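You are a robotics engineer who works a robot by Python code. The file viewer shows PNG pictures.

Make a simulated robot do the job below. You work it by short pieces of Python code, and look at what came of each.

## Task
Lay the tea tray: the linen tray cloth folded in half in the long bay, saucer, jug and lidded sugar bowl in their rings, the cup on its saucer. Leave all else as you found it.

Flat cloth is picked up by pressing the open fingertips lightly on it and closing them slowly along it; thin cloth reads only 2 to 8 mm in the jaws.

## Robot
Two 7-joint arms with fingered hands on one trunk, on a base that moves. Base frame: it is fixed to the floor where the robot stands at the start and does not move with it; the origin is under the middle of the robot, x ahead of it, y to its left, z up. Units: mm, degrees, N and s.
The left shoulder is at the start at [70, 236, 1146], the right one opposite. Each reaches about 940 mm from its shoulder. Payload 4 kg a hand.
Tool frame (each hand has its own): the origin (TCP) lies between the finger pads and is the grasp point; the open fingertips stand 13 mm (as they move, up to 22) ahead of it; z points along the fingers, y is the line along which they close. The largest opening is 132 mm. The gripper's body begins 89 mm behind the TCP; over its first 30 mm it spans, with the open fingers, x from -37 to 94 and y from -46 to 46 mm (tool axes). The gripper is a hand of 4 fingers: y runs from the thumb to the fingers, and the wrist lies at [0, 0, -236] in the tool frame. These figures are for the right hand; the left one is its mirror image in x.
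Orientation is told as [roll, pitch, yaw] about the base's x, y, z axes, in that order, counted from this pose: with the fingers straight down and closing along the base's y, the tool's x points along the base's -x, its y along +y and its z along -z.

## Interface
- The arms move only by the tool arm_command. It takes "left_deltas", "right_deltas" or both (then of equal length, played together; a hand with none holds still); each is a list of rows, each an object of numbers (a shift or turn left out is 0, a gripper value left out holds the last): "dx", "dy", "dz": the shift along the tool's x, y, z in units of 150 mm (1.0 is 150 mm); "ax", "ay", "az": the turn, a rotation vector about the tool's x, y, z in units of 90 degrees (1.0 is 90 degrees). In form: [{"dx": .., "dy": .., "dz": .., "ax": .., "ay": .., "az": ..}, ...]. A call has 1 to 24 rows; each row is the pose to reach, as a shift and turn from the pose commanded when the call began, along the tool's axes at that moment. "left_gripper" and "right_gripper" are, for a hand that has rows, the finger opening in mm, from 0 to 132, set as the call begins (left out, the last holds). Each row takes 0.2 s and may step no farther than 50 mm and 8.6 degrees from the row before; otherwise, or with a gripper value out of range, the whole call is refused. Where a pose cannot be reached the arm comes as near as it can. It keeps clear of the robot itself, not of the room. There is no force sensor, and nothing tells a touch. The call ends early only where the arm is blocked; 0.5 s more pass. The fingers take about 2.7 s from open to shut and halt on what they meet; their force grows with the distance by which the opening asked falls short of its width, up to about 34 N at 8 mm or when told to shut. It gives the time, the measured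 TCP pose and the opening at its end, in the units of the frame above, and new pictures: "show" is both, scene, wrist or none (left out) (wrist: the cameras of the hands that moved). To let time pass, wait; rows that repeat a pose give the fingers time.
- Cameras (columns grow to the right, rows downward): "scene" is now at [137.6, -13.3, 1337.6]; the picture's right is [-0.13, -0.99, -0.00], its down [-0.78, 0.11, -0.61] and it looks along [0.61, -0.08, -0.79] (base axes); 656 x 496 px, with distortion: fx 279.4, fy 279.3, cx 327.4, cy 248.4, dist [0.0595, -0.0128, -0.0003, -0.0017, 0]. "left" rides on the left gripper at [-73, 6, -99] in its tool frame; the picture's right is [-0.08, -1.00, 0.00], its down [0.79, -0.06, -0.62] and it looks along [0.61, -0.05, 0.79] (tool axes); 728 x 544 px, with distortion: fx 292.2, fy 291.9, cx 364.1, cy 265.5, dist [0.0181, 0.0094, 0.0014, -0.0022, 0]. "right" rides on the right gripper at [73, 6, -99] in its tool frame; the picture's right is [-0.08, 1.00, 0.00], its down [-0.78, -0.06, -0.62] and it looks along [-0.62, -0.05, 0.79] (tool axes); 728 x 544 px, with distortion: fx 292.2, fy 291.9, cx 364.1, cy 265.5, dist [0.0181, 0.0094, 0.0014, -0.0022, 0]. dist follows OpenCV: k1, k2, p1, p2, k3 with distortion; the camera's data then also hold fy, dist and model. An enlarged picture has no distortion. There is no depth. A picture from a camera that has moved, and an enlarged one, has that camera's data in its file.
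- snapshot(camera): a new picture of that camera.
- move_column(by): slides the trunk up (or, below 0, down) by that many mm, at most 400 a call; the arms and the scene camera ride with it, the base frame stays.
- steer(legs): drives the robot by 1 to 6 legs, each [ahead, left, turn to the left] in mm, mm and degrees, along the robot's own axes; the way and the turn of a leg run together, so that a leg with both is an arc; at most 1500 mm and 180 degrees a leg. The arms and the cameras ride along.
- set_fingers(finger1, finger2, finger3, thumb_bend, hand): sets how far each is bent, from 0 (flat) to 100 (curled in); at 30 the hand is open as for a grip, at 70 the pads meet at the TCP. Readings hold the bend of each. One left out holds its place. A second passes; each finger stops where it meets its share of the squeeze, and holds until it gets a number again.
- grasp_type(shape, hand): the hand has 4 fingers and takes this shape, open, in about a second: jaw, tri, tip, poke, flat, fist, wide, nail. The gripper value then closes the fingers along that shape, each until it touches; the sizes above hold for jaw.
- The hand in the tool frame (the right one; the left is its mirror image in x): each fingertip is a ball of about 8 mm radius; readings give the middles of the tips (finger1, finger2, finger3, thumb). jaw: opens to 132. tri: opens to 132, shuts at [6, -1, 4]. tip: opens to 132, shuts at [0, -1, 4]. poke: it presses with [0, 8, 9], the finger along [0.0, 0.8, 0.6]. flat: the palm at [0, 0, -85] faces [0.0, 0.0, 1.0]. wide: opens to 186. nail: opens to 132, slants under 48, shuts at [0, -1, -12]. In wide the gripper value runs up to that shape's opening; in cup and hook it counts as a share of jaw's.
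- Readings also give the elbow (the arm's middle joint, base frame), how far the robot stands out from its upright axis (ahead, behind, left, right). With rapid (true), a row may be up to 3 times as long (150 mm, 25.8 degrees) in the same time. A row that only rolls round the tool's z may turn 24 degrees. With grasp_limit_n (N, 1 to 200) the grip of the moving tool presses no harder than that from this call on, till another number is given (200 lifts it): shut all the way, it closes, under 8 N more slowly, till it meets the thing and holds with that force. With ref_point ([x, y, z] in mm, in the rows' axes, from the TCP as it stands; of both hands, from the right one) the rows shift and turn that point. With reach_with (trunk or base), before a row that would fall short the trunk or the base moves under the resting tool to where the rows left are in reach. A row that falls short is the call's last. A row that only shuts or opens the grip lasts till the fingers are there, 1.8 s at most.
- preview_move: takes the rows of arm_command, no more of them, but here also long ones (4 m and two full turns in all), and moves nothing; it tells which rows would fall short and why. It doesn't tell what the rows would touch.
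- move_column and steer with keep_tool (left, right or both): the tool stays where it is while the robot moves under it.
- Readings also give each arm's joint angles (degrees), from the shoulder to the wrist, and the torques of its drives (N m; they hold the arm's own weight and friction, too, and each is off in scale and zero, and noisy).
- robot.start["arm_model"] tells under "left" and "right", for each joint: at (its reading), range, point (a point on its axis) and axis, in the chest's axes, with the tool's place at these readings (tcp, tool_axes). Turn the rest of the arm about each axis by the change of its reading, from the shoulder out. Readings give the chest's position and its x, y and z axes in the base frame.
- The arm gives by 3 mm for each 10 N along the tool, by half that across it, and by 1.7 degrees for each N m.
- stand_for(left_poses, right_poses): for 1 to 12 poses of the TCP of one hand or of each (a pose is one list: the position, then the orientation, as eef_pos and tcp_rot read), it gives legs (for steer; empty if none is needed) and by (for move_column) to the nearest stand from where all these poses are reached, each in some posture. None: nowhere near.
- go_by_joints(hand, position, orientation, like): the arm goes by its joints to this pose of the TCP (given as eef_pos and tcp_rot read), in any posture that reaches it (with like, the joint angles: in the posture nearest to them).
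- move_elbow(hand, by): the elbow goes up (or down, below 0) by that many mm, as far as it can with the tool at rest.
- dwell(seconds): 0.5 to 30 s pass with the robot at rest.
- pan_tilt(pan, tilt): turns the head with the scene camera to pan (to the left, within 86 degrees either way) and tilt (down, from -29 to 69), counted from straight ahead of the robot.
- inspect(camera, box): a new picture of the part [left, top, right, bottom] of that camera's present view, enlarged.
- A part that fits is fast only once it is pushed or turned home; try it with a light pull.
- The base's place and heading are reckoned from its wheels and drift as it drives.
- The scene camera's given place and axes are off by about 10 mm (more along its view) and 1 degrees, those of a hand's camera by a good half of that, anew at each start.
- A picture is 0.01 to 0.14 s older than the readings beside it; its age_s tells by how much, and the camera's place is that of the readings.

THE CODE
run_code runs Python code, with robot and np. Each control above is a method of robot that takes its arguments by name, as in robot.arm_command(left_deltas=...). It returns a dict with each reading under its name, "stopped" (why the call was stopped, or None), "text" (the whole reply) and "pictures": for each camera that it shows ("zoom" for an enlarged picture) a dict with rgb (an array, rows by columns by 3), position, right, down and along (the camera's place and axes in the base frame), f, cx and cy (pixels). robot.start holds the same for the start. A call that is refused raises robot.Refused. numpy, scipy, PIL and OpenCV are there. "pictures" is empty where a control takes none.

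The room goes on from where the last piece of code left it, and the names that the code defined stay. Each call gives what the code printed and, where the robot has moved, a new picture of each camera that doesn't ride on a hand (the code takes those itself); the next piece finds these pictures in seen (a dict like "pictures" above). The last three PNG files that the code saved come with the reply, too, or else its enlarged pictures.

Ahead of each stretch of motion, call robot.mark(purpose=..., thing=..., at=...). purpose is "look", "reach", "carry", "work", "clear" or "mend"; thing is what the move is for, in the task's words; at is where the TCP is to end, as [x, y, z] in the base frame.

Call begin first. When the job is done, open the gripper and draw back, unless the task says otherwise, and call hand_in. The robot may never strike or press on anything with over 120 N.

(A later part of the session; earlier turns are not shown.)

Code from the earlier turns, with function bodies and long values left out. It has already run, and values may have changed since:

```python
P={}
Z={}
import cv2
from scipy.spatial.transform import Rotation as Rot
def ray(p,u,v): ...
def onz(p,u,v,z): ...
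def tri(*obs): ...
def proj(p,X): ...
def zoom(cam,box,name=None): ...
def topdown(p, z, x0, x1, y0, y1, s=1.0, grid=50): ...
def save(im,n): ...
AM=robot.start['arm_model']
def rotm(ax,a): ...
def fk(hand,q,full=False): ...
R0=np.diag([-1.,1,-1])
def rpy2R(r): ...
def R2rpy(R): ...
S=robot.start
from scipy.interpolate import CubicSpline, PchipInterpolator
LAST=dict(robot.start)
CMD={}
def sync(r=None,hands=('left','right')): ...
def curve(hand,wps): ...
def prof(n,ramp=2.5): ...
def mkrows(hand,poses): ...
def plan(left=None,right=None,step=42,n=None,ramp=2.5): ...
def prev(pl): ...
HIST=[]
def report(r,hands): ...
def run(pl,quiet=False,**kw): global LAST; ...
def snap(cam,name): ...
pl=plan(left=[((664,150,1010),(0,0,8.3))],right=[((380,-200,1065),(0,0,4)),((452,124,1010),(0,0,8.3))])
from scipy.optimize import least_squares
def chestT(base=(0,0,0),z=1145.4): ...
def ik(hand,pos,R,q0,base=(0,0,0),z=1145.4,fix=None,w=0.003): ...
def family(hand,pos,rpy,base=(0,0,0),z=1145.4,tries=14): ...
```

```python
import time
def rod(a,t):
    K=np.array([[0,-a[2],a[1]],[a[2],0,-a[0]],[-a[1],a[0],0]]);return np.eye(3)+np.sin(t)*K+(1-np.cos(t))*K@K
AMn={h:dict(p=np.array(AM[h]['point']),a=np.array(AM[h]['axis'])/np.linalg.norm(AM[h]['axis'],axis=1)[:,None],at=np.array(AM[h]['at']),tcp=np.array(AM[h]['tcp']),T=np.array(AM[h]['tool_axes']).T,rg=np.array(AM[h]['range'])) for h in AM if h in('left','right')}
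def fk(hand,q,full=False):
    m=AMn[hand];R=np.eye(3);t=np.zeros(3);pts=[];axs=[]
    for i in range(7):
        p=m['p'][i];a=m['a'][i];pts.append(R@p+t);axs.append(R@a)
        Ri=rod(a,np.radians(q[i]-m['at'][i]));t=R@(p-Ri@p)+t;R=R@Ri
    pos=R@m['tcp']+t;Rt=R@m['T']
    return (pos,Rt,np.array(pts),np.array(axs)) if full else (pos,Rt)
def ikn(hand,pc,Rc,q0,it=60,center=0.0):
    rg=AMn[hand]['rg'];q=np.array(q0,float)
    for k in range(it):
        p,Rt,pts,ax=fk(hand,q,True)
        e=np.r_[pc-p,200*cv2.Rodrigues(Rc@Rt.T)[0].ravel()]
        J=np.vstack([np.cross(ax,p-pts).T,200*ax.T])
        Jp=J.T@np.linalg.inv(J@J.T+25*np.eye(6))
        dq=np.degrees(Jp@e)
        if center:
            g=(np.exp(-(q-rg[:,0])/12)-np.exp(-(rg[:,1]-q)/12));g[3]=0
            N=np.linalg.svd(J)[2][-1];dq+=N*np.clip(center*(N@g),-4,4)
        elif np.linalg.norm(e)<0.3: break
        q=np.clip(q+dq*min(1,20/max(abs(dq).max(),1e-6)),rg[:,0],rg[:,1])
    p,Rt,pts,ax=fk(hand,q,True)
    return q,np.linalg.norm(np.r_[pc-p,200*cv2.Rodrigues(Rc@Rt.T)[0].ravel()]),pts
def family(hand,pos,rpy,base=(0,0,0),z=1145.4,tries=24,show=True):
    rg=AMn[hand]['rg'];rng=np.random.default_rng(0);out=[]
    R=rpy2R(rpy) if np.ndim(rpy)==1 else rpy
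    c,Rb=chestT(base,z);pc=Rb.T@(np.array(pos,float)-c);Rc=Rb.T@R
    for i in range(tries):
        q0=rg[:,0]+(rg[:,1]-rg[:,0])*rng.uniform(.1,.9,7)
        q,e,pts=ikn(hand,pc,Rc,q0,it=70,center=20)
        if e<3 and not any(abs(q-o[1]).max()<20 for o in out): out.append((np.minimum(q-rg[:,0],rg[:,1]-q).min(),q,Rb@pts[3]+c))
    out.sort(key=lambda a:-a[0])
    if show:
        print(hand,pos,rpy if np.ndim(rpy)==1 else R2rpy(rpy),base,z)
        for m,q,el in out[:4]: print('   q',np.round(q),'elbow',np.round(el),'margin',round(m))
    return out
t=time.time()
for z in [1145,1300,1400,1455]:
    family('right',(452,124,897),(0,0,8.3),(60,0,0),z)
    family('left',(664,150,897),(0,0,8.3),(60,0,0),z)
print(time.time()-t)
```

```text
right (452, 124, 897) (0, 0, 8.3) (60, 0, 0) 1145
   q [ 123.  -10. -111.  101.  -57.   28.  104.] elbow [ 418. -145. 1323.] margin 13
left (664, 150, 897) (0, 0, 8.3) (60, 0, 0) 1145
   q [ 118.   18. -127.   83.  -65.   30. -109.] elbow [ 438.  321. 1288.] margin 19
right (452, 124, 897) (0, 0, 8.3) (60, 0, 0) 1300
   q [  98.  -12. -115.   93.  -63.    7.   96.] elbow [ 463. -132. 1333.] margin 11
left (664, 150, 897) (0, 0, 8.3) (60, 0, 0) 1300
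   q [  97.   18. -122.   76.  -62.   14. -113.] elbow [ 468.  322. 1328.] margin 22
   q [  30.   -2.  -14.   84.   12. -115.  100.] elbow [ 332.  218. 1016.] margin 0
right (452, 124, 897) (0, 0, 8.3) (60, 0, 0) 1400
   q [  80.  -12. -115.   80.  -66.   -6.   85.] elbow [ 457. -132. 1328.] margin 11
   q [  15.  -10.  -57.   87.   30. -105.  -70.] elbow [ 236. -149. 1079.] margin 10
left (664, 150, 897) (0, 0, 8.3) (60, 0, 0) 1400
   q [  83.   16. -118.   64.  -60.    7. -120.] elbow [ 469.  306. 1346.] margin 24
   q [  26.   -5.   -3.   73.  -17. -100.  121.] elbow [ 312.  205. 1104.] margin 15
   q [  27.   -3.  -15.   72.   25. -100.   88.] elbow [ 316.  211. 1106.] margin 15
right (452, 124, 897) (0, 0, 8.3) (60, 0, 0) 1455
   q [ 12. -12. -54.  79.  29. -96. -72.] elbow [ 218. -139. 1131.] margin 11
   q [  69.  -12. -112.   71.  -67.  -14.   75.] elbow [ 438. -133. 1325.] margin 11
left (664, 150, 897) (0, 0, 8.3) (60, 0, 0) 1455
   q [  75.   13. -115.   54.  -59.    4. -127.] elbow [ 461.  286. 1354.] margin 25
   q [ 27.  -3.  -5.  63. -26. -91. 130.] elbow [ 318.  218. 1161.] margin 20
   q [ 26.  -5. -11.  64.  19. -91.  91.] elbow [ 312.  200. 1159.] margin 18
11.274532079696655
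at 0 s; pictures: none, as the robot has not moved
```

```python
TH=np.radians(11.3);U=np.array([np.cos(TH),np.sin(TH),0]);V=np.array([-np.sin(TH),np.cos(TH),0])
def uv(p): return np.array([np.dot(p[:2],U[:2]),np.dot(p[:2],V[:2])])
def tiltR(yaw,tilt,roll=0):
    # lean the fingers forward (along heading yaw) by tilt; roll about the tool's z
    return Rot.from_euler('z',yaw,degrees=True).as_matrix()@Rot.from_euler('y',-tilt,degrees=True).as_matrix()@R0@Rot.from_euler('z',roll,degrees=True).as_matrix()
def chk(hand,pos,R,q0,base,z):
    c,Rb=chestT(base,z);q,e,pts=ikn(hand,Rb.T@(np.array(pos,float)-c),Rb.T@R,q0,it=60,center=20)
    rg=AMn[hand]['rg'];m=np.minimum(q-rg[:,0],rg[:,1]-q)
    return q,e,m.min(),Rb@pts[3]+c
qR=[15,-10,-57,87,30,-100,-70];qL=[90,16,-118,64,-60,7,-120]
def showchk(n,*a):
    q,e,m,el=chk(*a);print('  %-9s err %4.0f margin %3.0f'%(n,e,m),np.round(q),np.round(el))
for base,z in [((0,0,0),1400),((0,0,0),1440),((60,40,0),1420),((50,60,8),1420)]:
    print(base,z)
    for zz in (897,1070):
        showchk('R',"right",(452,124,zz),tiltR(8.3,0),qR,base,z);showchk('L','left',(664,150,zz),tiltR(8.3,0),qL,base,z)
for base,z in [((110,-520,0),1350),((110,-520,11),1350),((110,-520,11),1400),((110,-520,25),1350),((120,-560,11),1300)]:
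    print(base,z)
    showchk('R bay',"right",(500,-560,800),tiltR(11,0),qR,base,z);showchk('L bay','left',(708,-519,800),tiltR(11,0),qL,base,z)
    showchk('R bayhi',"right",(480,-470,960),tiltR(11,0),qR,base,z);showchk('L bayhi','left',(690,-430,960),tiltR(11,0),qL,base,z)
    showchk('saucer',"right",(913,-665,803),tiltR(11,0),qR,base,z)
    showchk('bigring',"right",(572,-709,810),tiltR(11,0),qR,base,z)
    showchk('jug',"right",(977,-509,840),tiltR(20,35),qR,base,z)
    showchk('bowl',"right",(940,-400,825),tiltR(25,35),qR,base,z)
```

```text
(0, 0, 0) 1400
  R         err    0 margin   8 [  19.  -15.  -46.   77.   19. -102.  -69.] [ 198. -123. 1095.]
  L         err    0 margin  22 [  80.    3. -122.   36.  -62.   19. -132.] [ 411.  232. 1323.]
  R         err   64 margin   0 [  30.  -17.  -46.   93.   18. -115.  -65.] [ 252. -110. 1130.]
  L         err    0 margin  18 [ 103.   10. -127.   60.  -66.   28. -120.] [ 412.  276. 1463.]
(0, 0, 0) 1440
  R         err    0 margin   8 [ 17. -15. -43.  72.  10. -95. -63.] [ 189. -121. 1133.]
  L         err    0 margin  17 [  74.   -3. -130.   22.  -57.   27. -132.] [ 398.  195. 1325.]
  R         err   33 margin   0 [  26.  -16.  -47.   91.   18. -115.  -66.] [ 236. -117. 1157.]
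  L         err    0 margin  19 [  98.   10. -125.   57.  -65.   25. -121.] [ 416.  274. 1473.]
(60, 40, 0) 1420
  R         err    0 margin  12 [  10.   -6.  -51.   91.   20. -103.  -67.] [ 212. -135. 1087.]
  L         err    0 margin  24 [  80.   10. -117.   57.  -60.    6. -120.] [ 470.  308. 1346.]
  R         err   83 margin   0 [  20.  -10.  -49.  109.   14. -115.  -60.] [ 267. -108. 1111.]
  L         err    0 margin  21 [ 104.   14. -124.   78.  -63.   20. -107.] [ 468.  334. 1489.]
(50, 60, 8) 1420
  R         err    0 margin  10 [   7.    0.  -43.   99.   20. -105.  -67.] [ 213. -134. 1078.]
  L         err    0 margin  10 [  76.  -13. -125.   30.  -61.   19. -128.] [ 418.  249. 1324.]
  R         err   99 margin   0 [  17.   -4.  -40.  117.   12. -115.  -59.] [ 271.  -98. 1099.]
  L         err    0 margin  19 [ 101.   -4. -124.   60.  -64.   27. -113.] [ 432.  304. 1472.]
(110, -520, 0) 1350
  R bay     err    0 margin  14 [   0.    4.  -39.  103.   21. -101.  -83.] [ 209. -762. 1003.]
  L bay     err    0 margin  13 [  73.  -10. -117.   34.  -62.    9. -119.] [ 499. -370. 1237.]
  R bayhi   err   59 margin   0 [  12.   -4.  -48.  114.   11. -115.  -62.] [ 277. -704. 1019.]
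  L bayhi   err    0 margin  22 [ 100.   13. -122.   81.  -62.   14. -101.] [ 523. -230. 1393.]
  saucer    err   93 margin  17 [ 54.  -6.  -4.  25.   0. -78. -94.] [ 478. -713. 1172.]
  bigring   err    0 margin  13 [   2.    4.  -14.  100.   21. -102. -108.] [ 224. -770. 1005.]
  jug       err   61 margin   8 [ 53. -15.  -5.  22.   0. -41. -96.] [ 467. -664. 1173.]
  bowl      err   66 margin   1 [ 57. -22. -13.   9.  -0. -32. -90.] [ 465. -618. 1201.]
(110, -520, 11) 1350
  R bay     err    0 margin  14 [  -7.    9.  -30.  110.   24. -101.  -82.] [ 220. -775. 1004.]
  L bay     err   96 margin   0 [  73.  -23. -147.   19.  -30.   50.  -86.] [ 449. -367. 1232.]
  R bayhi   err   69 margin   0 [   8.    1.  -40.  122.   10. -115.  -58.] [ 293. -710. 1010.]
  L bayhi   err    0 margin  19 [  97.   -4. -122.   65.  -63.   20. -108.] [ 482. -260. 1378.]
  saucer    err   50 margin   0 [ 64.   5.   2.   2.  -0. -66. -95.] [ 550. -704. 1231.]
  bigring   err    0 margin  12 [  -6.    5.   -3.  108.   24. -103. -110.] [ 225. -768. 1003.]
  jug       err   17 margin   0 [ 63.  -5.   1.   2.  -1. -30. -96.] [ 536. -648. 1221.]
  bowl      err   29 margin  12 [ 51. -11. -10.  22.  -0. -39. -89.] [ 489. -612. 1160.]
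(110, -520, 11) 1400
  R bay     err    0 margin  22 [ -8.   5. -28. 102.  26. -93. -87.] [ 207. -758. 1053.]
  L bay     err  207 margin   0 [  67.  -23. -147.   12.   -4.   56.  -63.] [ 437. -369. 1256.]
  R bayhi   err   19 margin   0 [   4.    3.  -40.  117.   11. -115.  -59.] [ 272. -726. 1055.]
  L bayhi   err    0 margin  18 [  90.   -5. -120.   59.  -63.   15. -112.] [ 483. -266. 1385.]
  saucer    err   71 margin   0 [ 61.   5.   2.   2.  -0. -63. -95.] [ 543. -706. 1261.]
  bigring   err    0 margin  21 [  -6.    2.   -1.  100.   25.  -94. -114.] [ 220. -748. 1052.]
  jug       err   40 margin   0 [ 59.  -4.   2.   2.  -0. -26. -97.] [ 528. -651. 1252.]
  bowl      err   53 margin  12 [ 47. -11. -10.  22.  -0. -35. -89.] [ 478. -616. 1193.]
(110, -520, 25) 1350
  R bay     err    0 margin  16 [-18.  11. -18. 118.  30. -99. -84.] [ 230. -785. 1015.]
  L bay     err  224 margin   0 [  67.  -23. -147.    4.  -12.   60.  -73.] [ 391. -294. 1207.]
  R bayhi   err   76 margin   0 [   0.    8.  -29.  132.   11. -115.  -55.] [ 313. -719. 1005.]
  L bayhi   err   72 margin   0 [  94.  -23. -131.   39.  -63.   34. -118.] [ 423. -286. 1352.]
  saucer    err   15 margin   0 [ 62.  19.  10.   2.   0. -64. -98.] [ 598. -684. 1226.]
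  bigring   err    0 margin  13 [ -16.    3.   13.  115.   31. -102. -119.] [ 226. -752. 1009.]
  jug       err    0 margin  31 [ 38.   8.   7.  46.  -8. -49. -87.] [ 510. -652. 1099.]
  bowl      err    0 margin  29 [ 41.   6. -10.  41.  -9. -45. -74.] [ 511. -622. 1108.]
(120, -560, 11) 1300
  R bay     err    0 margin   6 [  -2.    8.  -35.  115.   16. -109.  -70.] [ 251. -803.  953.]
  L bay     err    0 margin   4 [  78.  -19. -123.   34.  -64.   17. -120.] [ 476. -388. 1220.]
  R bayhi   err  119 margin   0 [  16.   -4.  -45.  122.   12. -115.  -53.] [ 341. -706.  976.]
  L bayhi   err    0 margin  22 [ 105.    3. -123.   76.  -62.   23. -106.] [ 480. -258. 1377.]
  saucer    err   28 margin   0 [ 68.   2.   1.   2.  -0. -70. -92.] [ 564. -723. 1201.]
  bigring   err    0 margin   4 [  -5.    7.   -8.  116.   17. -111.  -98.] [ 242. -811.  954.]
  jug       err    0 margin  15 [ 59.  -4. -18.  17. -11. -40. -72.] [ 535. -681. 1151.]
  bowl      err   17 margin   9 [ 54. -14. -15.  22.  -1. -43. -82.] [ 503. -633. 1131.]
at 0 s; pictures: none, as the robot has not moved
```

```python
qR=[98,-12,-115,93,-63,7,96]
for base,z in [((0,0,0),1145),((0,0,0),1250),((0,0,0),1300),((40,60,0),1250)]:
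    print(base,z)
    for zz in (897,1090):
        showchk('R',"right",(452,124,zz),tiltR(8.3,0),qR,base,z);showchk('L','left',(664,150,zz),tiltR(8.3,0),qL,base,z)
for base,z in [((110,-520,0),1250),((110,-540,11),1200),((110,-520,25),1200),((110,-520,35),1200),((120,-580,35),1200)]:
    print(base,z)
    showchk('R bay',"right",(500,-560,800),tiltR(11,0),qR,base,z);showchk('L bay','left',(708,-519,800),tiltR(11,0),qL,base,z)
    showchk('R bayhi',"right",(480,-470,1090),tiltR(11,0),qR,base,z);showchk('L bayhi','left',(690,-430,1090),tiltR(11,0),qL,base,z)
    showchk('saucer',"right",(913,-665,803),tiltR(11,0),qR,base,z)
    showchk('bigring',"right",(572,-709,810),tiltR(11,0),qR,base,z)
    showchk('jug',"right",(977,-509,840),tiltR(20,25),qR,base,z)
    showchk('smallring',"right",(742,-627,845),tiltR(20,25),qR,base,z)
    showchk('bowl',"right",(940,-400,825),tiltR(25,25),qR,base,z)
```

```text
(0, 0, 0) 1145
  R         err    0 margin  12 [ 121.  -11. -115.   90.  -59.   31.   94.] [ 365. -141. 1309.]
  L         err    0 margin  16 [ 113.    9. -131.   62.  -68.   37. -120.] [ 397.  271. 1263.]
  R         err    0 margin  12 [ 146.  -11. -117.   82.  -57.   60.   89.] [ 270. -137. 1416.]
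  L         err   62 margin   0 [ 132.   -4. -147.   52.  -65.   72. -125.] [ 343.  197. 1360.]
(0, 0, 0) 1250
  R         err    0 margin  11 [ 105.  -12. -116.   85.  -62.   17.   90.] [ 397. -134. 1325.]
  L         err    0 margin  19 [ 100.   10. -126.   59.  -65.   26. -121.] [ 415.  275. 1296.]
  R         err    0 margin  13 [ 133.  -10. -114.   89.  -57.   43.   94.] [ 325. -144. 1472.]
  L         err    0 margin  11 [ 122.    6. -136.   59.  -70.   49. -123.] [ 377.  250. 1417.]
(0, 0, 0) 1300
  R         err    0 margin  11 [  97.  -12. -116.   81.  -64.   11.   86.] [ 403. -132. 1327.]
  L         err    0 margin  20 [  94.   10. -124.   54.  -64.   22. -123.] [ 418.  269. 1307.]
  R         err    0 margin  13 [ 126.  -10. -114.   90.  -58.   36.   94.] [ 349. -143. 1491.]
  L         err    0 margin  14 [ 117.    8. -133.   62.  -69.   41. -120.] [ 389.  264. 1441.]
(40, 60, 0) 1250
  R         err    0 margin  20 [ 108.   -3. -117.  104.  -59.   12.   97.] [ 443. -127. 1346.]
  L         err    0 margin  21 [ 103.    9. -124.   70.  -63.   23. -109.] [ 454.  324. 1309.]
  R         err    0 margin  24 [ 136.    1. -112.  106.  -56.   38.  100.] [ 361. -149. 1492.]
  L         err    0 margin  16 [ 126.    5. -131.   71.  -67.   45. -109.] [ 405.  304. 1437.]
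(110, -520, 0) 1250
  R bay     err    0 margin  24 [  94.   12. -121.  112.  -60.   -8.   86.] [ 526. -801. 1257.]
  L bay     err    0 margin  20 [  88.   -3. -120.   57.  -63.   14. -105.] [ 526. -329. 1226.]
  R bayhi   err    0 margin  27 [ 137.    4. -109.  115.  -55.   36.  104.] [ 424. -748. 1501.]
  L bayhi   err    0 margin  19 [ 129.   11. -128.   85.  -64.   41.  -98.] [ 460. -243. 1456.]
  saucer    err  215 margin   0 [  88.   -2. -147.   22.   -2.   66.   83.] [ 526. -722. 1211.]
  bigring   err    0 margin  22 [  94.   36. -121.  109.  -62.   -5.   59.] [ 477. -938. 1259.]
  jug       err  168 margin   0 [  87.  -12. -147.   22.   -4.   41.   80.] [ 516. -665. 1211.]
  smallring err    0 margin  33 [  87.   31. -108.   93.  -51.  -20.   38.] [ 493. -908. 1227.]
  bowl      err  179 margin   0 [  89.  -17. -147.   25.   -1.   38.   87.] [ 507. -634. 1218.]
(110, -540, 11) 1200
  R bay     err    0 margin  20 [ 102.   22. -123.  124.  -60.   -5.   98.] [ 567. -794. 1256.]
  L bay     err    0 margin   5 [  93.  -18. -124.   45.  -65.   26. -111.] [ 476. -364. 1198.]
  R bayhi   err    0 margin  26 [ 143.   13. -109.  118.  -58.   43.  109.] [ 443. -764. 1472.]
  L bayhi   err    0 margin  16 [ 132.   -6. -131.   69.  -64.   55. -108.] [ 407. -300. 1417.]
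  saucer    err  191 margin   0 [  86.    4. -147.   12.  -11.   74.   76.] [ 564. -695. 1150.]
  bigring   err    0 margin  18 [ 103.   50. -123.  122.  -66.   -4.   68.] [ 507. -957. 1241.]
  jug       err   81 margin   0 [  86.   -6. -147.   15.  -22.   44.   63.] [ 550. -641. 1153.]
  smallring err    0 margin  28 [  96.   45. -112.  107.  -56.  -20.   49.] [ 528. -926. 1220.]
  bowl      err  108 margin   0 [  89.  -11. -147.   24.  -16.   40.   74.] [ 539. -609. 1170.]
(110, -520, 25) 1200
  R bay     err    0 margin   8 [ 101.   44. -125.  136.  -65.  -13.  101.] [ 609. -790. 1236.]
  L bay     err  226 margin   0 [  91.  -23. -142.   30.  -57.   44. -108.] [ 422. -282. 1182.]
  R bayhi   err    0 margin  12 [ 147.   31. -112.  132.  -63.   42.  116.] [ 501. -766. 1457.]
  L bayhi   err   51 margin   0 [ 133.  -23. -140.   52.  -42.   72.  -98.] [ 359. -312. 1398.]
  saucer    err    0 margin  14 [  88.   26. -133.   24.  -67.   38.   21.] [ 620. -684. 1169.]
  bigring   err    0 margin   9 [ 100.   80. -119.  131.  -75.  -11.   64.] [ 498. -969. 1203.]
  jug       err    0 margin  31 [  89.   31. -107.   47.  -53.    1.   25.] [ 622. -706. 1185.]
  smallring err    0 margin  24 [  94.   72. -108.  118.  -60.  -24.   46.] [ 533. -934. 1201.]
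  bowl      err    0 margin  31 [  87.   20. -107.   44.  -53.   -1.   28.] [ 615. -640. 1174.]
(110, -520, 35) 1200
  R bay     err    0 margin   1 [  99.   59. -125.  143.  -69.  -18.  103.] [ 630. -788. 1217.]
  L bay     err  376 margin   0 [  78.  -23.  -87.    3.  -84.  -12. -148.] [ 373. -247. 1140.]
  R bayhi   err    0 margin   4 [ 151.   43. -113.  140.  -69.   43.  120.] [ 543. -763. 1436.]
  L bayhi   err  147 margin   0 [ 134.  -23. -143.   46.  -23.   77.  -86.] [ 317. -272. 1401.]
  saucer    err    0 margin  16 [  93.   50. -123.   47.  -68.   22.   24.] [ 645. -737. 1198.]
  bigring   err    0 margin   8 [ 53.  98. -75. 136. -71. -12.  61.] [ 493. -962. 1219.]
  jug       err    0 margin  31 [  90.   50. -106.   62.  -53.   -4.   29.] [ 645. -734. 1192.]
  smallring err    0 margin  20 [  86.   89. -100.  124.  -60.  -26.   44.] [ 529. -935. 1193.]
  bowl      err    0 margin  31 [  88.   40. -107.   62.  -53.   -7.   34.] [ 651. -669. 1185.]
(120, -580, 35) 1200
  R bay     err    0 margin   5 [ 101.   44. -125.  139.  -65.  -15.  113.] [ 658. -760. 1234.]
  L bay     err  278 margin   0 [  79.  -23.  -87.    9.  -84.  -12. -151.] [ 384. -306. 1144.]
  R bayhi   err    0 margin  12 [ 147.   32. -112.  132.  -64.   42.  125.] [ 548. -759. 1456.]
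  L bayhi   err   94 margin   0 [ 134.  -23. -143.   49.  -32.   75.  -98.] [ 329. -331. 1398.]
  saucer    err    0 margin  17 [  94.   46. -123.   51.  -67.   21.   32.] [ 659. -772. 1202.]
  bigring   err    0 margin   6 [  92.   86. -111.  138.  -77.  -14.   75.] [ 555. -981. 1192.]
  jug       err    0 margin  30 [  90.   43. -107.   60.  -54.   -5.   34.] [ 660. -749. 1193.]
  smallring err    0 margin  19 [  94.   78. -109.  125.  -64.  -29.   56.] [ 586. -947. 1199.]
  bowl      err    0 margin  30 [  88.   30. -107.   55.  -54.   -6.   36.] [ 656. -674. 1182.]
at 0 s; pictures: none, as the robot has not moved
```

```python
robot.mark(purpose='reach',thing='linen tray cloth',at=[664,150,900])
LAST=robot.move_column(by=165);sync();report(LAST,['left','right'])
for c in ['left','right','scene']: snap(c,c+'1')
pl=plan(left=[((664,150,1040),(0,0,8.3))])
r=prev(pl)
if 'short' not in r['text']:
    run(pl,left_gripper=66)
    for c in ['left','scene']: snap(c,c+'2')
    save(P['left2']['rgb'],'a.png');save(P['left1']['rgb'],'b.png');save(P['right1']['rgb'],'c.png')
```

```text
left pos [ 485.9  -15.7 1267.9] err [0. 0. 0.] rot [0.2, 0.2, 0.0] open 131.7 bend [30.0, 30.0, 30.0, 30.0]
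   tips [[-23.0, 74.3, 5.2], [-0.5, 73.9, 4.9], [22.3, 74.1, 5.1], [-0.6, -75.4, 3.9]] 
   q [136.6, 4.4, -106.5, 84.9, -83.6, 47.2, -103.8] tq [16.69, 4.62, 5.88, -5.19, -0.07, -0.02, -0.14] elbow [318.6, 228.6, 1558.3]
right pos [ 256.  -613.3 1223.7] err [0. 0. 0.] rot [0.0, 0.2, 0.0] open 132.1 bend [30.0, 30.0, 30.0, 30.0]
   tips [[22.4, 74.4, 5.2], [-0.1, 75.1, 5.0], [-22.7, 74.6, 5.0], [0.0, -74.7, 4.3]] 
   q [147.4, 6.6, 91.3, 109.6, 54.5, 48.8, 48.0] tq [10.3, -9.34, -4.86, -6.56, 0.27, 0.27, 0.16] elbow [253.7, -307.4, 1598.1]
   t 2.5 chest [4.4, -2.3, 1310.9] base [-0.8, -1.7, 0.0] stopped None
every row is in reach
left fingertips at the last pose, as now bent (base frame): [[675.0, 227.0, 1037.0], [652.0, 224.0, 1037.0], [629.0, 221.0, 1037.0], [674.0, 76.0, 1038.0]]
left pos [ 662.6  149.5 1040.9] err [-1.4 -0.5  0.9] rot [-0.4, -0.2, 8.0] open 65.6 bend [50.0, 50.0, 50.0, 50.0]
   tips [[-22.8, 39.7, 5.2], [-0.2, 40.2, 4.9], [22.3, 39.4, 5.1], [-0.1, -42.8, 3.5]] 
   q [112.0, 11.2, -130.2, 65.5, -65.0, 34.0, -117.7] tq [23.47, -0.2, 5.28, -4.98, -0.03, -0.05, -0.15] elbow [399.1, 280.2, 1420.8]
   t 5.7 chest [3.7, -1.6, 1310.9] base [-0.8, -1.7, 0.0] stopped None
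at 6 s; pictures: scene, a.png, b.png, c.png
```

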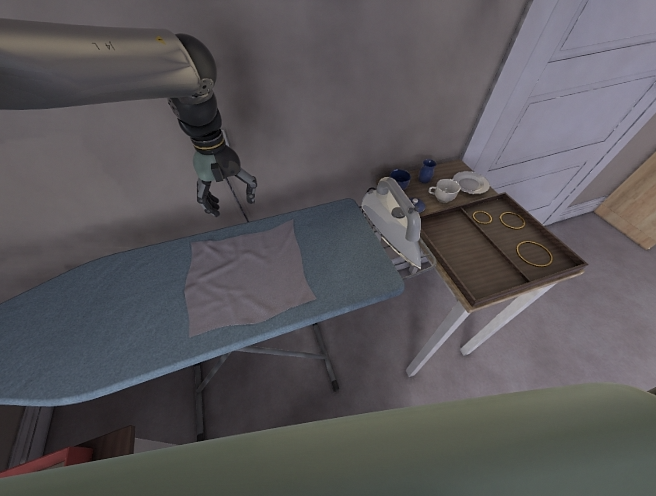

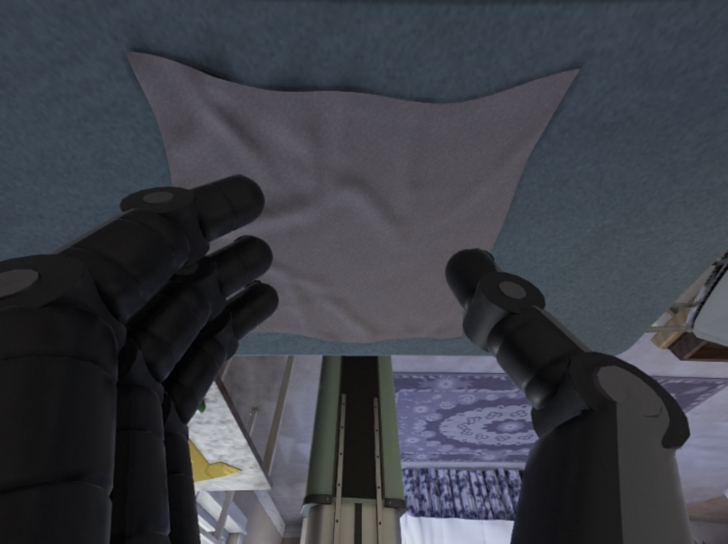

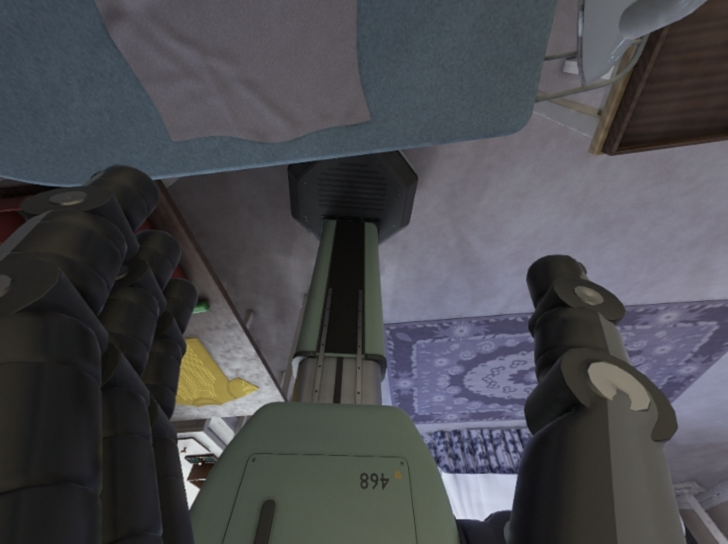

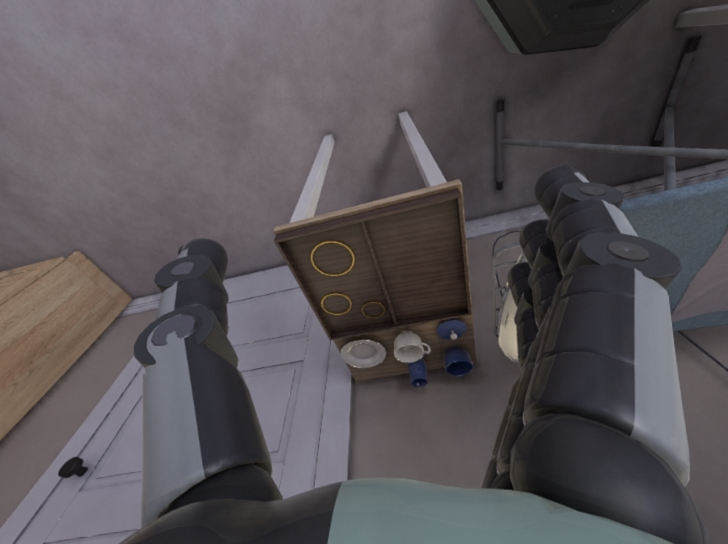

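```python
zoom('scene',[170,205,335,345],'s2_cloth');zoom('scene',[350,150,500,280],'s2_iron');zoom('scene',[415,185,595,315],'s2_tray')
zoom('right',[330,300,490,400],'r1_items');zoom('right',[265,170,490,360],'r1_tray')
save(Z['s2_cloth']['rgb'],'a.png');save(Z['s2_iron']['rgb'],'b.png');save(Z['r1_items']['rgb'],'c.png')
```

```text
at 6 s; pictures: a.png, b.png, c.png
```

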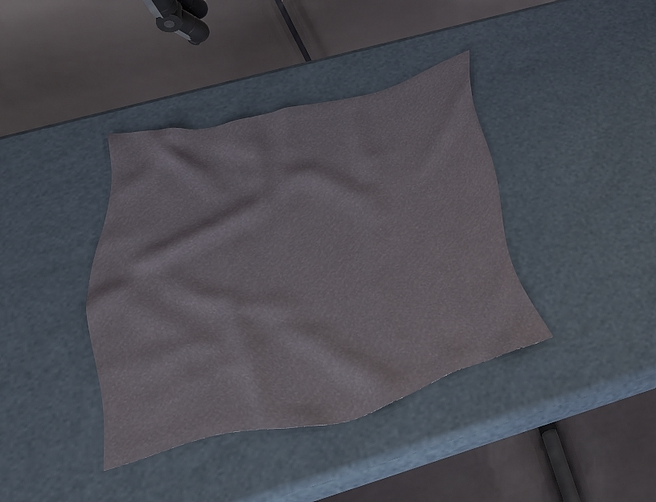

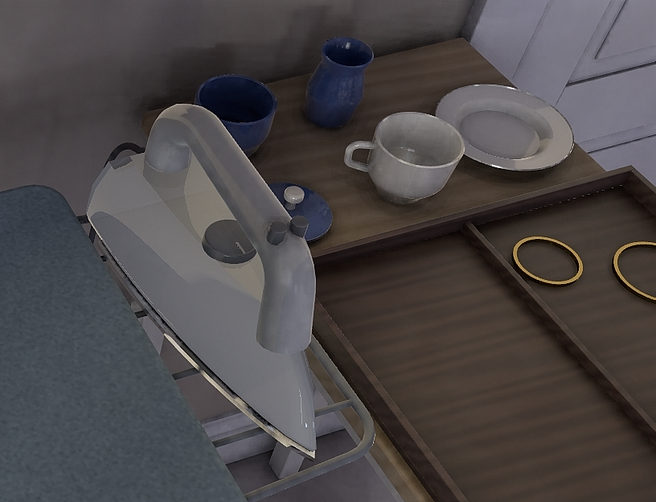

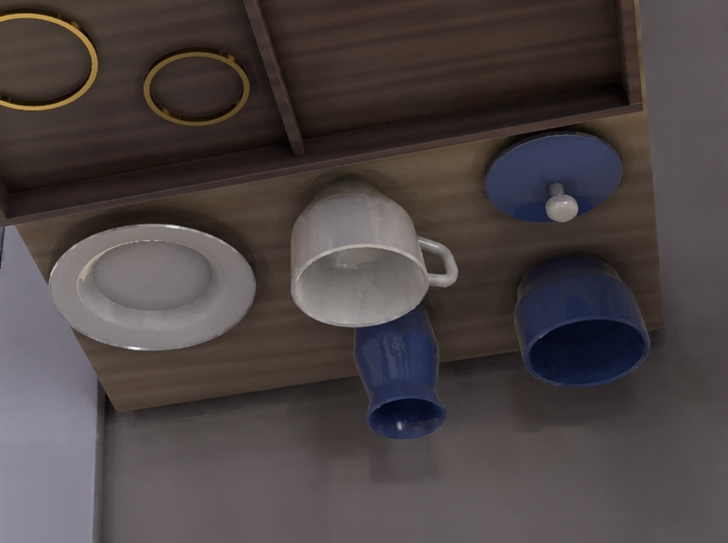

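```python
for n,a,b in [('button',(399,165),(299,222)),('button2',(377,169),(278,226)),('nose',(408,430),(314,459)),('dial',(319,205),(230,239)),('handle back',(282,68),(185,104))]:
    print(n,*tri((Z['s_iron'],*a),(Z['s2_iron'],*b)))
print('nr',*tri((Z['s_cloth'],567,324),(Z['s2_cloth'],552,338),(P['left0'],373,156),(P['left1'],371,121)))
print('nl',*tri((Z['s_cloth'],104,450),(Z['s2_cloth'],104,471),(P['left1'],172,141)))
print('fl',*tri((Z['s_cloth'],133,144),(Z['s2_cloth'],109,133),(P['left2'],126,52)))
print('fr',*tri((Z['s_cloth'],489,73),(Z['s2_cloth'],469,50),(P['left2'],581,68)))
print('nr left only',*tri((P['left0'],373,156),(P['left1'],371,121)))
q,e,m,el=chk('right',(452,124,1100),tiltR(8.3,0),qR,(0,0,0),1311);print(q,e,m,el)
```

```text
button [ 631.8 -310.6  995.1] [0.3, 0.3]
button2 [ 630.8 -296.1  994.3] [0.2, 0.2]
nose [ 535.5 -326.3  850.4] [0.8, 0.8]
dial [ 681.4 -290.2  933.3] [0.6, 0.6]
handle back [ 768.3 -273.6  989.8] [3.2, 3.2]
nr [459.8 -27.9 888.9] [0.7, 1.1, 0.8, 0.9]
nl [406.2 261.7 890.7] [6.6, 4.1, 10.5]
fl [688.7 305.4 886.8] [6.6, 5.7, 12.0]
fr [746.   10.3 881.4] [2.8, 1.6, 4.0]
nr left only [455.7 -28.2 873.5] [0.0, 0.0]
[ 126.4  -10.4 -114.4   89.7  -58.1   36.    94.3] 9.659187952795247e-09 12.608576463545518 [ 349.1 -142.6 1501.5]
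at 6 s; pictures: none, as the robot has not moved
```

```python
robot.mark(purpose='reach',thing='linen tray cloth',at=[452,124,900])
try:
    LAST=robot.go_by_joints(hand='right',position=[452,124,1080],orientation=[0,0,8.3],like=[124,-10.4,-114.4,89.7,-58.1,34,94.3])
    sync(LAST,['right']);report(LAST,['left','right']);print(LAST['text'][:300])
    for c in ['right','left','scene']: snap(c,c+'3')
    save(P['right3']['rgb'],'a.png');save(P['left3']['rgb'],'b.png')
except robot.Refused as e: print('refused',e)
```

```text
refused it found no way there; nothing moved
at 6 s; pictures: scene
```

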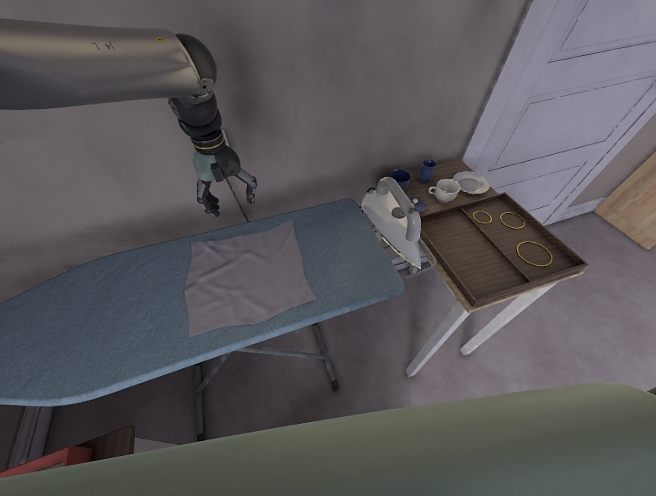

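```python
from scipy.optimize import minimize
c0,_=chestT((0,0,0),1311)
qa=np.array(LAST['right_joint angles']);
def legpts(q0,q1,n=15):
    T=[];A=[]
    for s in np.linspace(0,1,n):
        p,R,pts,ax=fk('right',q0+(q1-q0)*s,True)
        T.append(p+c0);A.append([pts[3]+c0,(pts[3]+pts[4])/2+c0,pts[5]+c0,p+c0,p+c0-100*R[:,2]+80*R[:,0]])
    return np.array(T),np.array(A)
def legstat(q0,q1,n=15):
    T,A=legpts(q0,q1,n);d=T[-1]-T[0];s=np.clip((T-T[0])@d/(d@d),0,1)
    dev=np.linalg.norm(T-T[0]-np.outer(s,d),axis=1).max();sink=min(T[0,2],T[-1,2])-T[:,2].min()
    A=A.reshape(-1,3)
    furn=np.where(A@U>260,1100-A[:,2],0).clip(0).max() if True else 0
    furn=np.minimum((A@U-250).clip(0),(1075-A[:,2]).clip(0)).max()
    head=(230-np.linalg.norm(A-np.array([70,0,1500]),axis=1)).clip(0).max()
    body=(250-np.linalg.norm(A[:,:2]-np.array([0,0]),axis=1)).clip(0).max()
    left=(190-np.linalg.norm(A[:,:2]-np.array([663,150]),axis=1)).clip(0).max()
    wall=(A@U-800).clip(0).max()
    return dev,sink,furn,head,body,left,wall,np.linalg.norm(np.diff(T,axis=0),axis=1).sum()
qg,e,m,el=chk('right',(452,124,1080),tiltR(8.3,0),qR,(0,0,0),1311)
rg=AMn['right']['rg']
def cost(qv,qg=qg):
    c=0
    for a,b in((qa,qv),(qv,qg)):
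        dev,sink,furn,head,body,left,wall,L=legstat(a,b,11)
        c+=np.linalg.norm(b-a)+0.25*L+3*max(0,dev-165)+5*max(0,sink-30)+5*(furn+head+body+left+wall)
    c+=5*((rg[:,0]+10-qv).clip(0).sum()+(qv-rg[:,1]+10).clip(0).sum())
    return c
res=[]
t=time.time()
for q0 in [[50,10,0,90,0,-70,70],[60,30,-20,60,0,-60,70],[70,10,0,30,0,-70,70],[30,30,-30,100,0,-90,70]]:
    s=minimize(cost,np.array(q0,float),method='Powell',options=dict(maxfev=900,xtol=0.5,ftol=1e-3))
    qv=s.x;p,R,pts,ax=fk('right',qv,True);res.append((s.fun,qv))
    print(round(s.fun),np.round(qv),p+c0,R[:,2].round(2),pts[3]+c0,np.round(legstat(qa,qv,31)),np.round(legstat(qv,qg,31)),time.time()-t)
```

```text
2311 [-11.   1.  16. 155.  69. -78.  69.] [ 393.5 -463.7 1092.9] [ 0.8 -0.5 -0.5] [  35.1 -250.6  965.2] [167.   0.   4.   0.   0.   0.   0. 754.] [ 518.   15.   12.    0.    0.    0.    0. 1918.] 3.9620821475982666
1365 [ 69.  98. -97. 153. 107. 101.  72.] [  63.  -246.5 1354.2] [-0.8  0.6  0.2] [  56.  -582.3 1313.8] [237.  14.   0.   0.   0.   0.   0. 813.] [132.   2.   0.   3.   9.   0.   0. 749.] 8.932191610336304
1427 [  2.  79.  39. 149. -73. 116.  71.] [  69.2 -260.2 1338.6] [-0.9  0.4 -0.1] [  97.2 -578.5 1265.1] [267.  47.   0.   0.   0.   0.   0. 981.] [165.   0.   0.   0.   2.   0.   0. 797.] 14.79180097579956
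3489 [ 39.  28. -34. 103. -14. -89.  74.] [ 720.6 -253.4 1079.6] [ 0.7 -0.3 -0.6] [ 290.7 -383.5 1086. ] [ 633.    0.    0.    0.    0.    0.    0. 2068.] [264.   4.   0.   0.   0. 159.   0. 959.] 15.496137142181396
at 6 s; pictures: none, as the robot has not moved
```

```python
def fkb(hand,Q):
    m=AMn[hand];N=len(Q);R=np.tile(np.eye(3),(N,1,1));t=np.zeros((N,3));pts=[]
    for i in range(7):
        p=m['p'][i];a=m['a'][i];pts.append(R@p+t)
        K=np.array([[0,-a[2],a[1]],[a[2],0,-a[0]],[-a[1],a[0],0]]);th=np.radians(Q[:,i]-m['at'][i])[:,None,None]
        Ri=np.eye(3)+np.sin(th)*K+(1-np.cos(th))*(K@K)
        t=np.einsum('nij,nj->ni',R,p-Ri@p)+t;R=R@Ri
    return R@m['tcp']+t,R@m['T'],np.stack(pts,1)
def legstat(q0,q1,n=15):
    T,R,pts=fkb('right',q0+np.outer(np.linspace(0,1,n),q1-q0));T=T+c0;pts=pts+c0
    A=np.concatenate([pts[:,3],(pts[:,3]+pts[:,4])/2,pts[:,5],T,T-100*R[:,:,2]+80*R[:,:,0]])
    d=T[-1]-T[0];s=np.clip((T-T[0])@d/(d@d+1e-6),0,1)
    dev=np.linalg.norm(T-T[0]-np.outer(s,d),axis=1).max();sink=min(T[0,2],T[-1,2])-T[:,2].min()
    zlim=np.where((A@V>-520)&(A@V<-250)&(A@U>380),1090,990)
    furn=np.minimum((A@U-230).clip(0),(zlim-A[:,2]).clip(0)).max()
    head=(230-np.linalg.norm(A-np.array([70,0,1500]),axis=1)).clip(0).max()
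    body=(250-np.linalg.norm(A[:,:2],axis=1)).clip(0).max()
    left=(190-np.linalg.norm(A[:,:2]-np.array([663,150]),axis=1)).clip(0).max()
    wall=(A@U-800).clip(0).max()
    return dev,sink,furn,head,body,left,wall,np.linalg.norm(np.diff(T,axis=0),axis=1).sum()
def costn(x):
    qs=[qa]+list(x.reshape(-1,7))+[qg];c=0
    for a,b in zip(qs[:-1],qs[1:]):
        dev,sink,furn,head,body,left,wall,L=legstat(a,b,13)
        c+=np.linalg.norm(b-a)+0.3*L+3*max(0,dev-170)+5*max(0,sink-35)+5*(furn+head+body+left+wall)
    for qv in qs[1:-1]: c+=20*((rg[:,0]+8-qv).clip(0).sum()+(qv-rg[:,1]+8).clip(0).sum())
    return c
def cma(f,x0,sig,it=120,lam=40,seed=0):
    rng=np.random.default_rng(seed);m=np.array(x0,float);C=np.eye(len(m))*sig**2;best=(f(m),m)
    mu=lam//4;w=np.log(mu+.5)-np.log(np.arange(1,mu+1));w/=w.sum()
    for k in range(it):
        X=rng.multivariate_normal(m,C,lam);F=np.array([f(x) for x in X]);i=np.argsort(F)[:mu]
        if F[i[0]]<best[0]: best=(F[i[0]],X[i[0]])
        D=X[i]-m;C=0.82*C+0.2*(D.T*w)@D;m=m+w@D
    return best
t=time.time();res=[]
for x0 in [[90,10,90,100,70,-20,55, 50,20,-70,100,-50,-70,80],[70,20,60,110,50,-60,55, 50,30,-50,110,-40,-80,80],[90,20,0,15,0,-40,70],[90,50,0,15,0,-20,70]]:
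    f,x=cma(costn,x0,15,it=90,lam=36);res.append((f,x));qs=[qa]+list(x.reshape(-1,7))+[qg]
    print('cost',round(f),time.time()-t)
    for a,b in zip(qs[:-1],qs[1:]):
        p,R,pts,ax=fk('right',b,True);print('  ',np.round(b),p+c0,np.round(R[:,2]*100),pts[3]+c0,np.round(legstat(a,b,31)))
```

```text
cost 773 7.004369020462036
   [ 97.  -2.  59. 132.  36. 106.  60.] [  75.9 -335.2 1366.8] [-55.  76. -36.] [ 414.  -246.1 1373.3] [103.   6.   0.   0.   0.   0.   0. 432.]
   [ 75.  65. -41. 130. -50. 107.  72.] [ 178.6 -209.7 1376.8] [-94.  28. -18.] [ 235.7 -540.6 1292.3] [ 80.   0.   0.   0.   0.   0.   0. 253.]
   [ 124.  -11. -115.   90.  -59.   33.   94.] [ 452.  124. 1080.] [  -0.   -0. -100.] [ 357.8 -141.5 1487.5] [119.   0.   0.   0.   0.   0.   0. 610.]
cost 772 13.75562572479248
   [101.  -7.  62. 130.  36. 107.  61.] [  85.7 -346.8 1370.4] [-62.  70. -35.] [ 409.5 -220.1 1394.6] [ 93.   3.   0.   0.   0.   0.   0. 407.]
   [ 73.  62. -47. 128. -46. 107.  75.] [ 195.2 -198.8 1367.8] [-97.  23.  -8.] [ 253.8 -528.9 1278.1] [ 96.   0.   0.   0.   1.   0.   0. 298.]
   [ 124.  -11. -115.   90.  -59.   33.   94.] [ 452.  124. 1080.] [  -0.   -0. -100.] [ 357.8 -141.5 1487.5] [122.   0.   0.   0.   0.   0.   0. 593.]
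cost 1418 19.394025564193726
   [ 53.  82. -73. 137.  76. 107.  75.] [ 149.2 -231.3 1293. ] [-86.  50.   4.] [ 137.7 -574.  1273.3] [ 322.   11.    0.    0.    2.    0.    0. 1036.]
   [ 124.  -11. -115.   90.  -59.   33.   94.] [ 452.  124. 1080.] [  -0.   -0. -100.] [ 357.8 -141.5 1487.5] [170.   2.   0.   0.   0.   0.   0. 716.]
cost 1388 24.71033549308777
   [ 40.  77.  31. 136. -76. 107.  71.] [ 110.4 -251.1 1390.5] [-60.  63. -50.] [ 132.6 -575.8 1281.4] [318.  37.   0.   0.   0.   0.   0. 985.]
   [ 124.  -11. -115.   90.  -59.   33.   94.] [ 452.  124. 1080.] [  -0.   -0. -100.] [ 357.8 -141.5 1487.5] [169.   0.   0.   1.   0.   0.   0. 789.]
at 6 s; pictures: none, as the robot has not moved
```

```python
def legstat(q0,q1,n=15):
    T,R,pts=fkb('right',q0+np.outer(np.linspace(0,1,n),q1-q0));T=T+c0;pts=pts+c0
    A=np.concatenate([pts[:,3],(pts[:,3]+pts[:,4])/2,pts[:,5],T,T-100*R[:,:,2]+80*R[:,:,0]])
    d=T[-1]-T[0];s=np.clip((T-T[0])@d/(d@d+1e-6),0,1)
    dev=np.linalg.norm(T-T[0]-np.outer(s,d),axis=1).max();sink=min(T[0,2],T[-1,2])-T[:,2].min()
    zlim=np.where((A@V>-520)&(A@V<-250)&(A@U>380),1090,990)
    furn=np.minimum((A@U-230).clip(0),(zlim-A[:,2]).clip(0)).max()
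    head=(230-np.linalg.norm(A-np.array([70,0,1500]),axis=1)).clip(0).max()
    body=(250-np.linalg.norm(A[:,:2],axis=1)).clip(0).max()+(380-np.linalg.norm(T-pts[:,1],axis=1)).clip(0).max()
    left=(190-np.linalg.norm(A[:,:2]-np.array([663,150]),axis=1)).clip(0).max()
    wall=(A@U-800).clip(0).max()
    return dev,sink,furn,head,body,left,wall,np.linalg.norm(np.diff(T,axis=0),axis=1).sum()
t=time.time();res=[]
for x0 in [[90,10,90,100,70,-20,55, 50,20,-70,100,-50,-70,80],[70,20,60,110,50,-60,55, 50,30,-50,110,-40,-80,80],[90,20,80,30,60,0,55, 80,30,-80,30,-60,0,80],[100,20,60,90,40,70,55, 70,50,-50,90,-50,70,80],[90,20,0,15,0,-40,70],[70,70,-40,90,-50,70,70],[60,10,50,90,50,-30,70]]:
    f,x=cma(costn,x0,12,it=90,lam=36);res.append((f,x));qs=[qa]+list(x.reshape(-1,7))+[qg]
    print('cost',round(f),time.time()-t)
    for a,b in zip(qs[:-1],qs[1:]):
        p,R,pts,ax=fk('right',b,True);print('  ',np.round(b),p+c0,np.round(R[:,2]*100),pts[3]+c0,np.round(legstat(a,b,31)))
```

```text
cost 1059 8.017302513122559
   [  54.  -14.   50.  135.   75. -107.   77.] [ 542.2 -469.2 1297. ] [ 99. -12.   6.] [ 362.6 -175.6 1129.6] [166.  11.   0.   0.   0.   0.   0. 537.]
   [  25.   18.  -50.  136.  -72. -105.   88.] [ 475.8  -19.7 1051.3] [ 88.   9. -47.] [ 232.2 -316.6 1013.8] [165.   0.   0.   0.   0.   0.   0. 661.]
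   [ 124.  -11. -115.   90.  -59.   33.   94.] [ 452.  124. 1080.] [  -0.   -0. -100.] [ 357.8 -141.5 1487.5] [138.  35.   0.   0.   0.   0.   0. 450.]
cost 986 18.378870964050293
   [ 80. -11.  -7. 131.  76.  25.  65.] [ 231.3 -467.1 1574.7] [-27. -96.   5.] [ 411.2 -161.5 1286.4] [158.   0.   0.   0.   0.   0.   0. 531.]
   [ 17.  81. -51. 135.  56.  24.  76.] [ 453.3 -209.3 1355.7] [44. 57. 69.] [ 114.1 -572.6 1240.9] [127.   0.   0.   0.   0.   0.   0. 532.]
   [ 124.  -11. -115.   90.  -59.   33.   94.] [ 452.  124. 1080.] [  -0.   -0. -100.] [ 357.8 -141.5 1487.5] [170.   9.   0.   0.   0.   0.   0. 732.]
cost 835 27.15878653526306
   [91.  0. 38. 96. 21. 89. 59.] [ 169.3 -480.  1584.5] [-99.   6. -10.] [ 417.5 -253.6 1346. ] [161.   0.   0.   0.   0.   0.   0. 544.]
   [ 91.  29. -46.  94. -34.  90.  68.] [ 309.6  -39.1 1534.5] [-90.  44.  -7.] [ 384.5 -384.  1339.6] [142.   0.   0.   0.   0.   0.   0. 572.]
   [ 124.  -11. -115.   90.  -59.   33.   94.] [ 452.  124. 1080.] [  -0.   -0. -100.] [ 357.8 -141.5 1487.5] [164.   0.   0.   0.   0.   0.   0. 640.]
cost 831 35.7456419467926
   [94. -5. 42. 90. 37. 97. 62.] [ 218.  -476.  1565.1] [-99.   4. -10.] [ 416.2 -226.3 1360.9] [143.   0.   0.   0.   0.   0.   0. 496.]
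   [ 91.  26. -55.  91. -36.  95.  79.] [ 326.3  -13.1 1489.5] [-94.  34.  -3.] [ 394.1 -362.6 1336.7] [169.   0.   0.   0.   0.   0.   0. 626.]
   [ 124.  -11. -115.   90.  -59.   33.   94.] [ 452.  124. 1080.] [  -0.   -0. -100.] [ 357.8 -141.5 1487.5] [150.   0.   0.   0.   0.   0.   0. 576.]
cost 1620 40.97443246841431
   [122.  49. -31.  83. -76. 107.  81.] [ 137.8 -254.5 1689.3] [-77.  57. -28.] [ 260.3 -483.5 1465. ] [ 392.    0.    0.    0.    0.    0.    0. 1141.]
   [ 124.  -11. -115.   90.  -59.   33.   94.] [ 452.  124. 1080.] [  -0.   -0. -100.] [ 357.8 -141.5 1487.5] [178.   0.   0.   1.   0.   0.   0. 892.]
cost 1618 46.296027421951294
   [123.  49. -30.  83. -76. 107.  72.] [ 130.7 -259.8 1689.7] [-77.  57. -28.] [ 257.9 -485.5 1464.6] [ 388.    0.    0.    0.    0.    0.    0. 1131.]
   [ 124.  -11. -115.   90.  -59.   33.   94.] [ 452.  124. 1080.] [  -0.   -0. -100.] [ 357.8 -141.5 1487.5] [182.   0.   0.   2.   0.   0.   0. 902.]
cost 1620 53.53349232673645
   [122.  49. -30.  83. -76. 107.  79.] [ 130.2 -260.9 1689.2] [-77.  58. -29.] [ 257.6 -486.3 1463.6] [ 387.    0.    0.    0.    0.    0.    0. 1130.]
   [ 124.  -11. -115.   90.  -59.   33.   94.] [ 452.  124. 1080.] [  -0.   -0. -100.] [ 357.8 -141.5 1487.5] [183.   0.   0.   2.   0.   0.   0. 903.]
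at 6 s; pictures: none, as the robot has not moved
```

```python
qO=[100,-5,120,70,60,20,60];qL=[94,10,-124,54,-64,22,-123]
def scan(far,near,yaw,ubase,vs,heads,zs,lift):
    out=[]
    for asg in ('Rfar','Lfar'):
      for hd in heads:
        for v in vs:
          for z in zs:
            b=U*ubase+V*v;base=(b[0],b[1],hd)
            pr,pl_=(far,near) if asg=='Rfar' else (near,far)
            q1,e1,m1,el1=chk('right',pr,tiltR(yaw,0),qO,base,z)
            if e1>2 or m1<1: continue
            q2,e2,m2,el2=chk('left',pl_,tiltR(yaw,0),qL,base,z)
            if e2>2: continue
            out.append((min(m1,m2),asg,np.round(base),z,np.round(q1),np.round(q2)))
    out.sort(key=lambda a:-a[0])
    for o in out[:8]: print(o)
t=time.time()
scan((664,150,897),(452,124,897),8.3,70,range(-100,451,50),range(0,61,10),[1311],0)
print(time.time()-t)
```

```text
(np.float64(2.3355730971270496), 'Rfar', array([ 88., -84.,  50.]), 1311, array([108., -21., 140.,  94.,  46.,  14., 150.]), array([  95.,  -16., -114.,   86.,  -65.,    6., -119.]))
(np.float64(1.002691330711329), 'Rfar', array([ 78., -35.,  50.]), 1311, array([108., -18., 137., 100.,  47.,  11., 143.]), array([  92.,  -22., -111.,   82.,  -68.,    5., -117.]))
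11.541266679763794
at 6 s; pictures: none, as the robot has not moved
```

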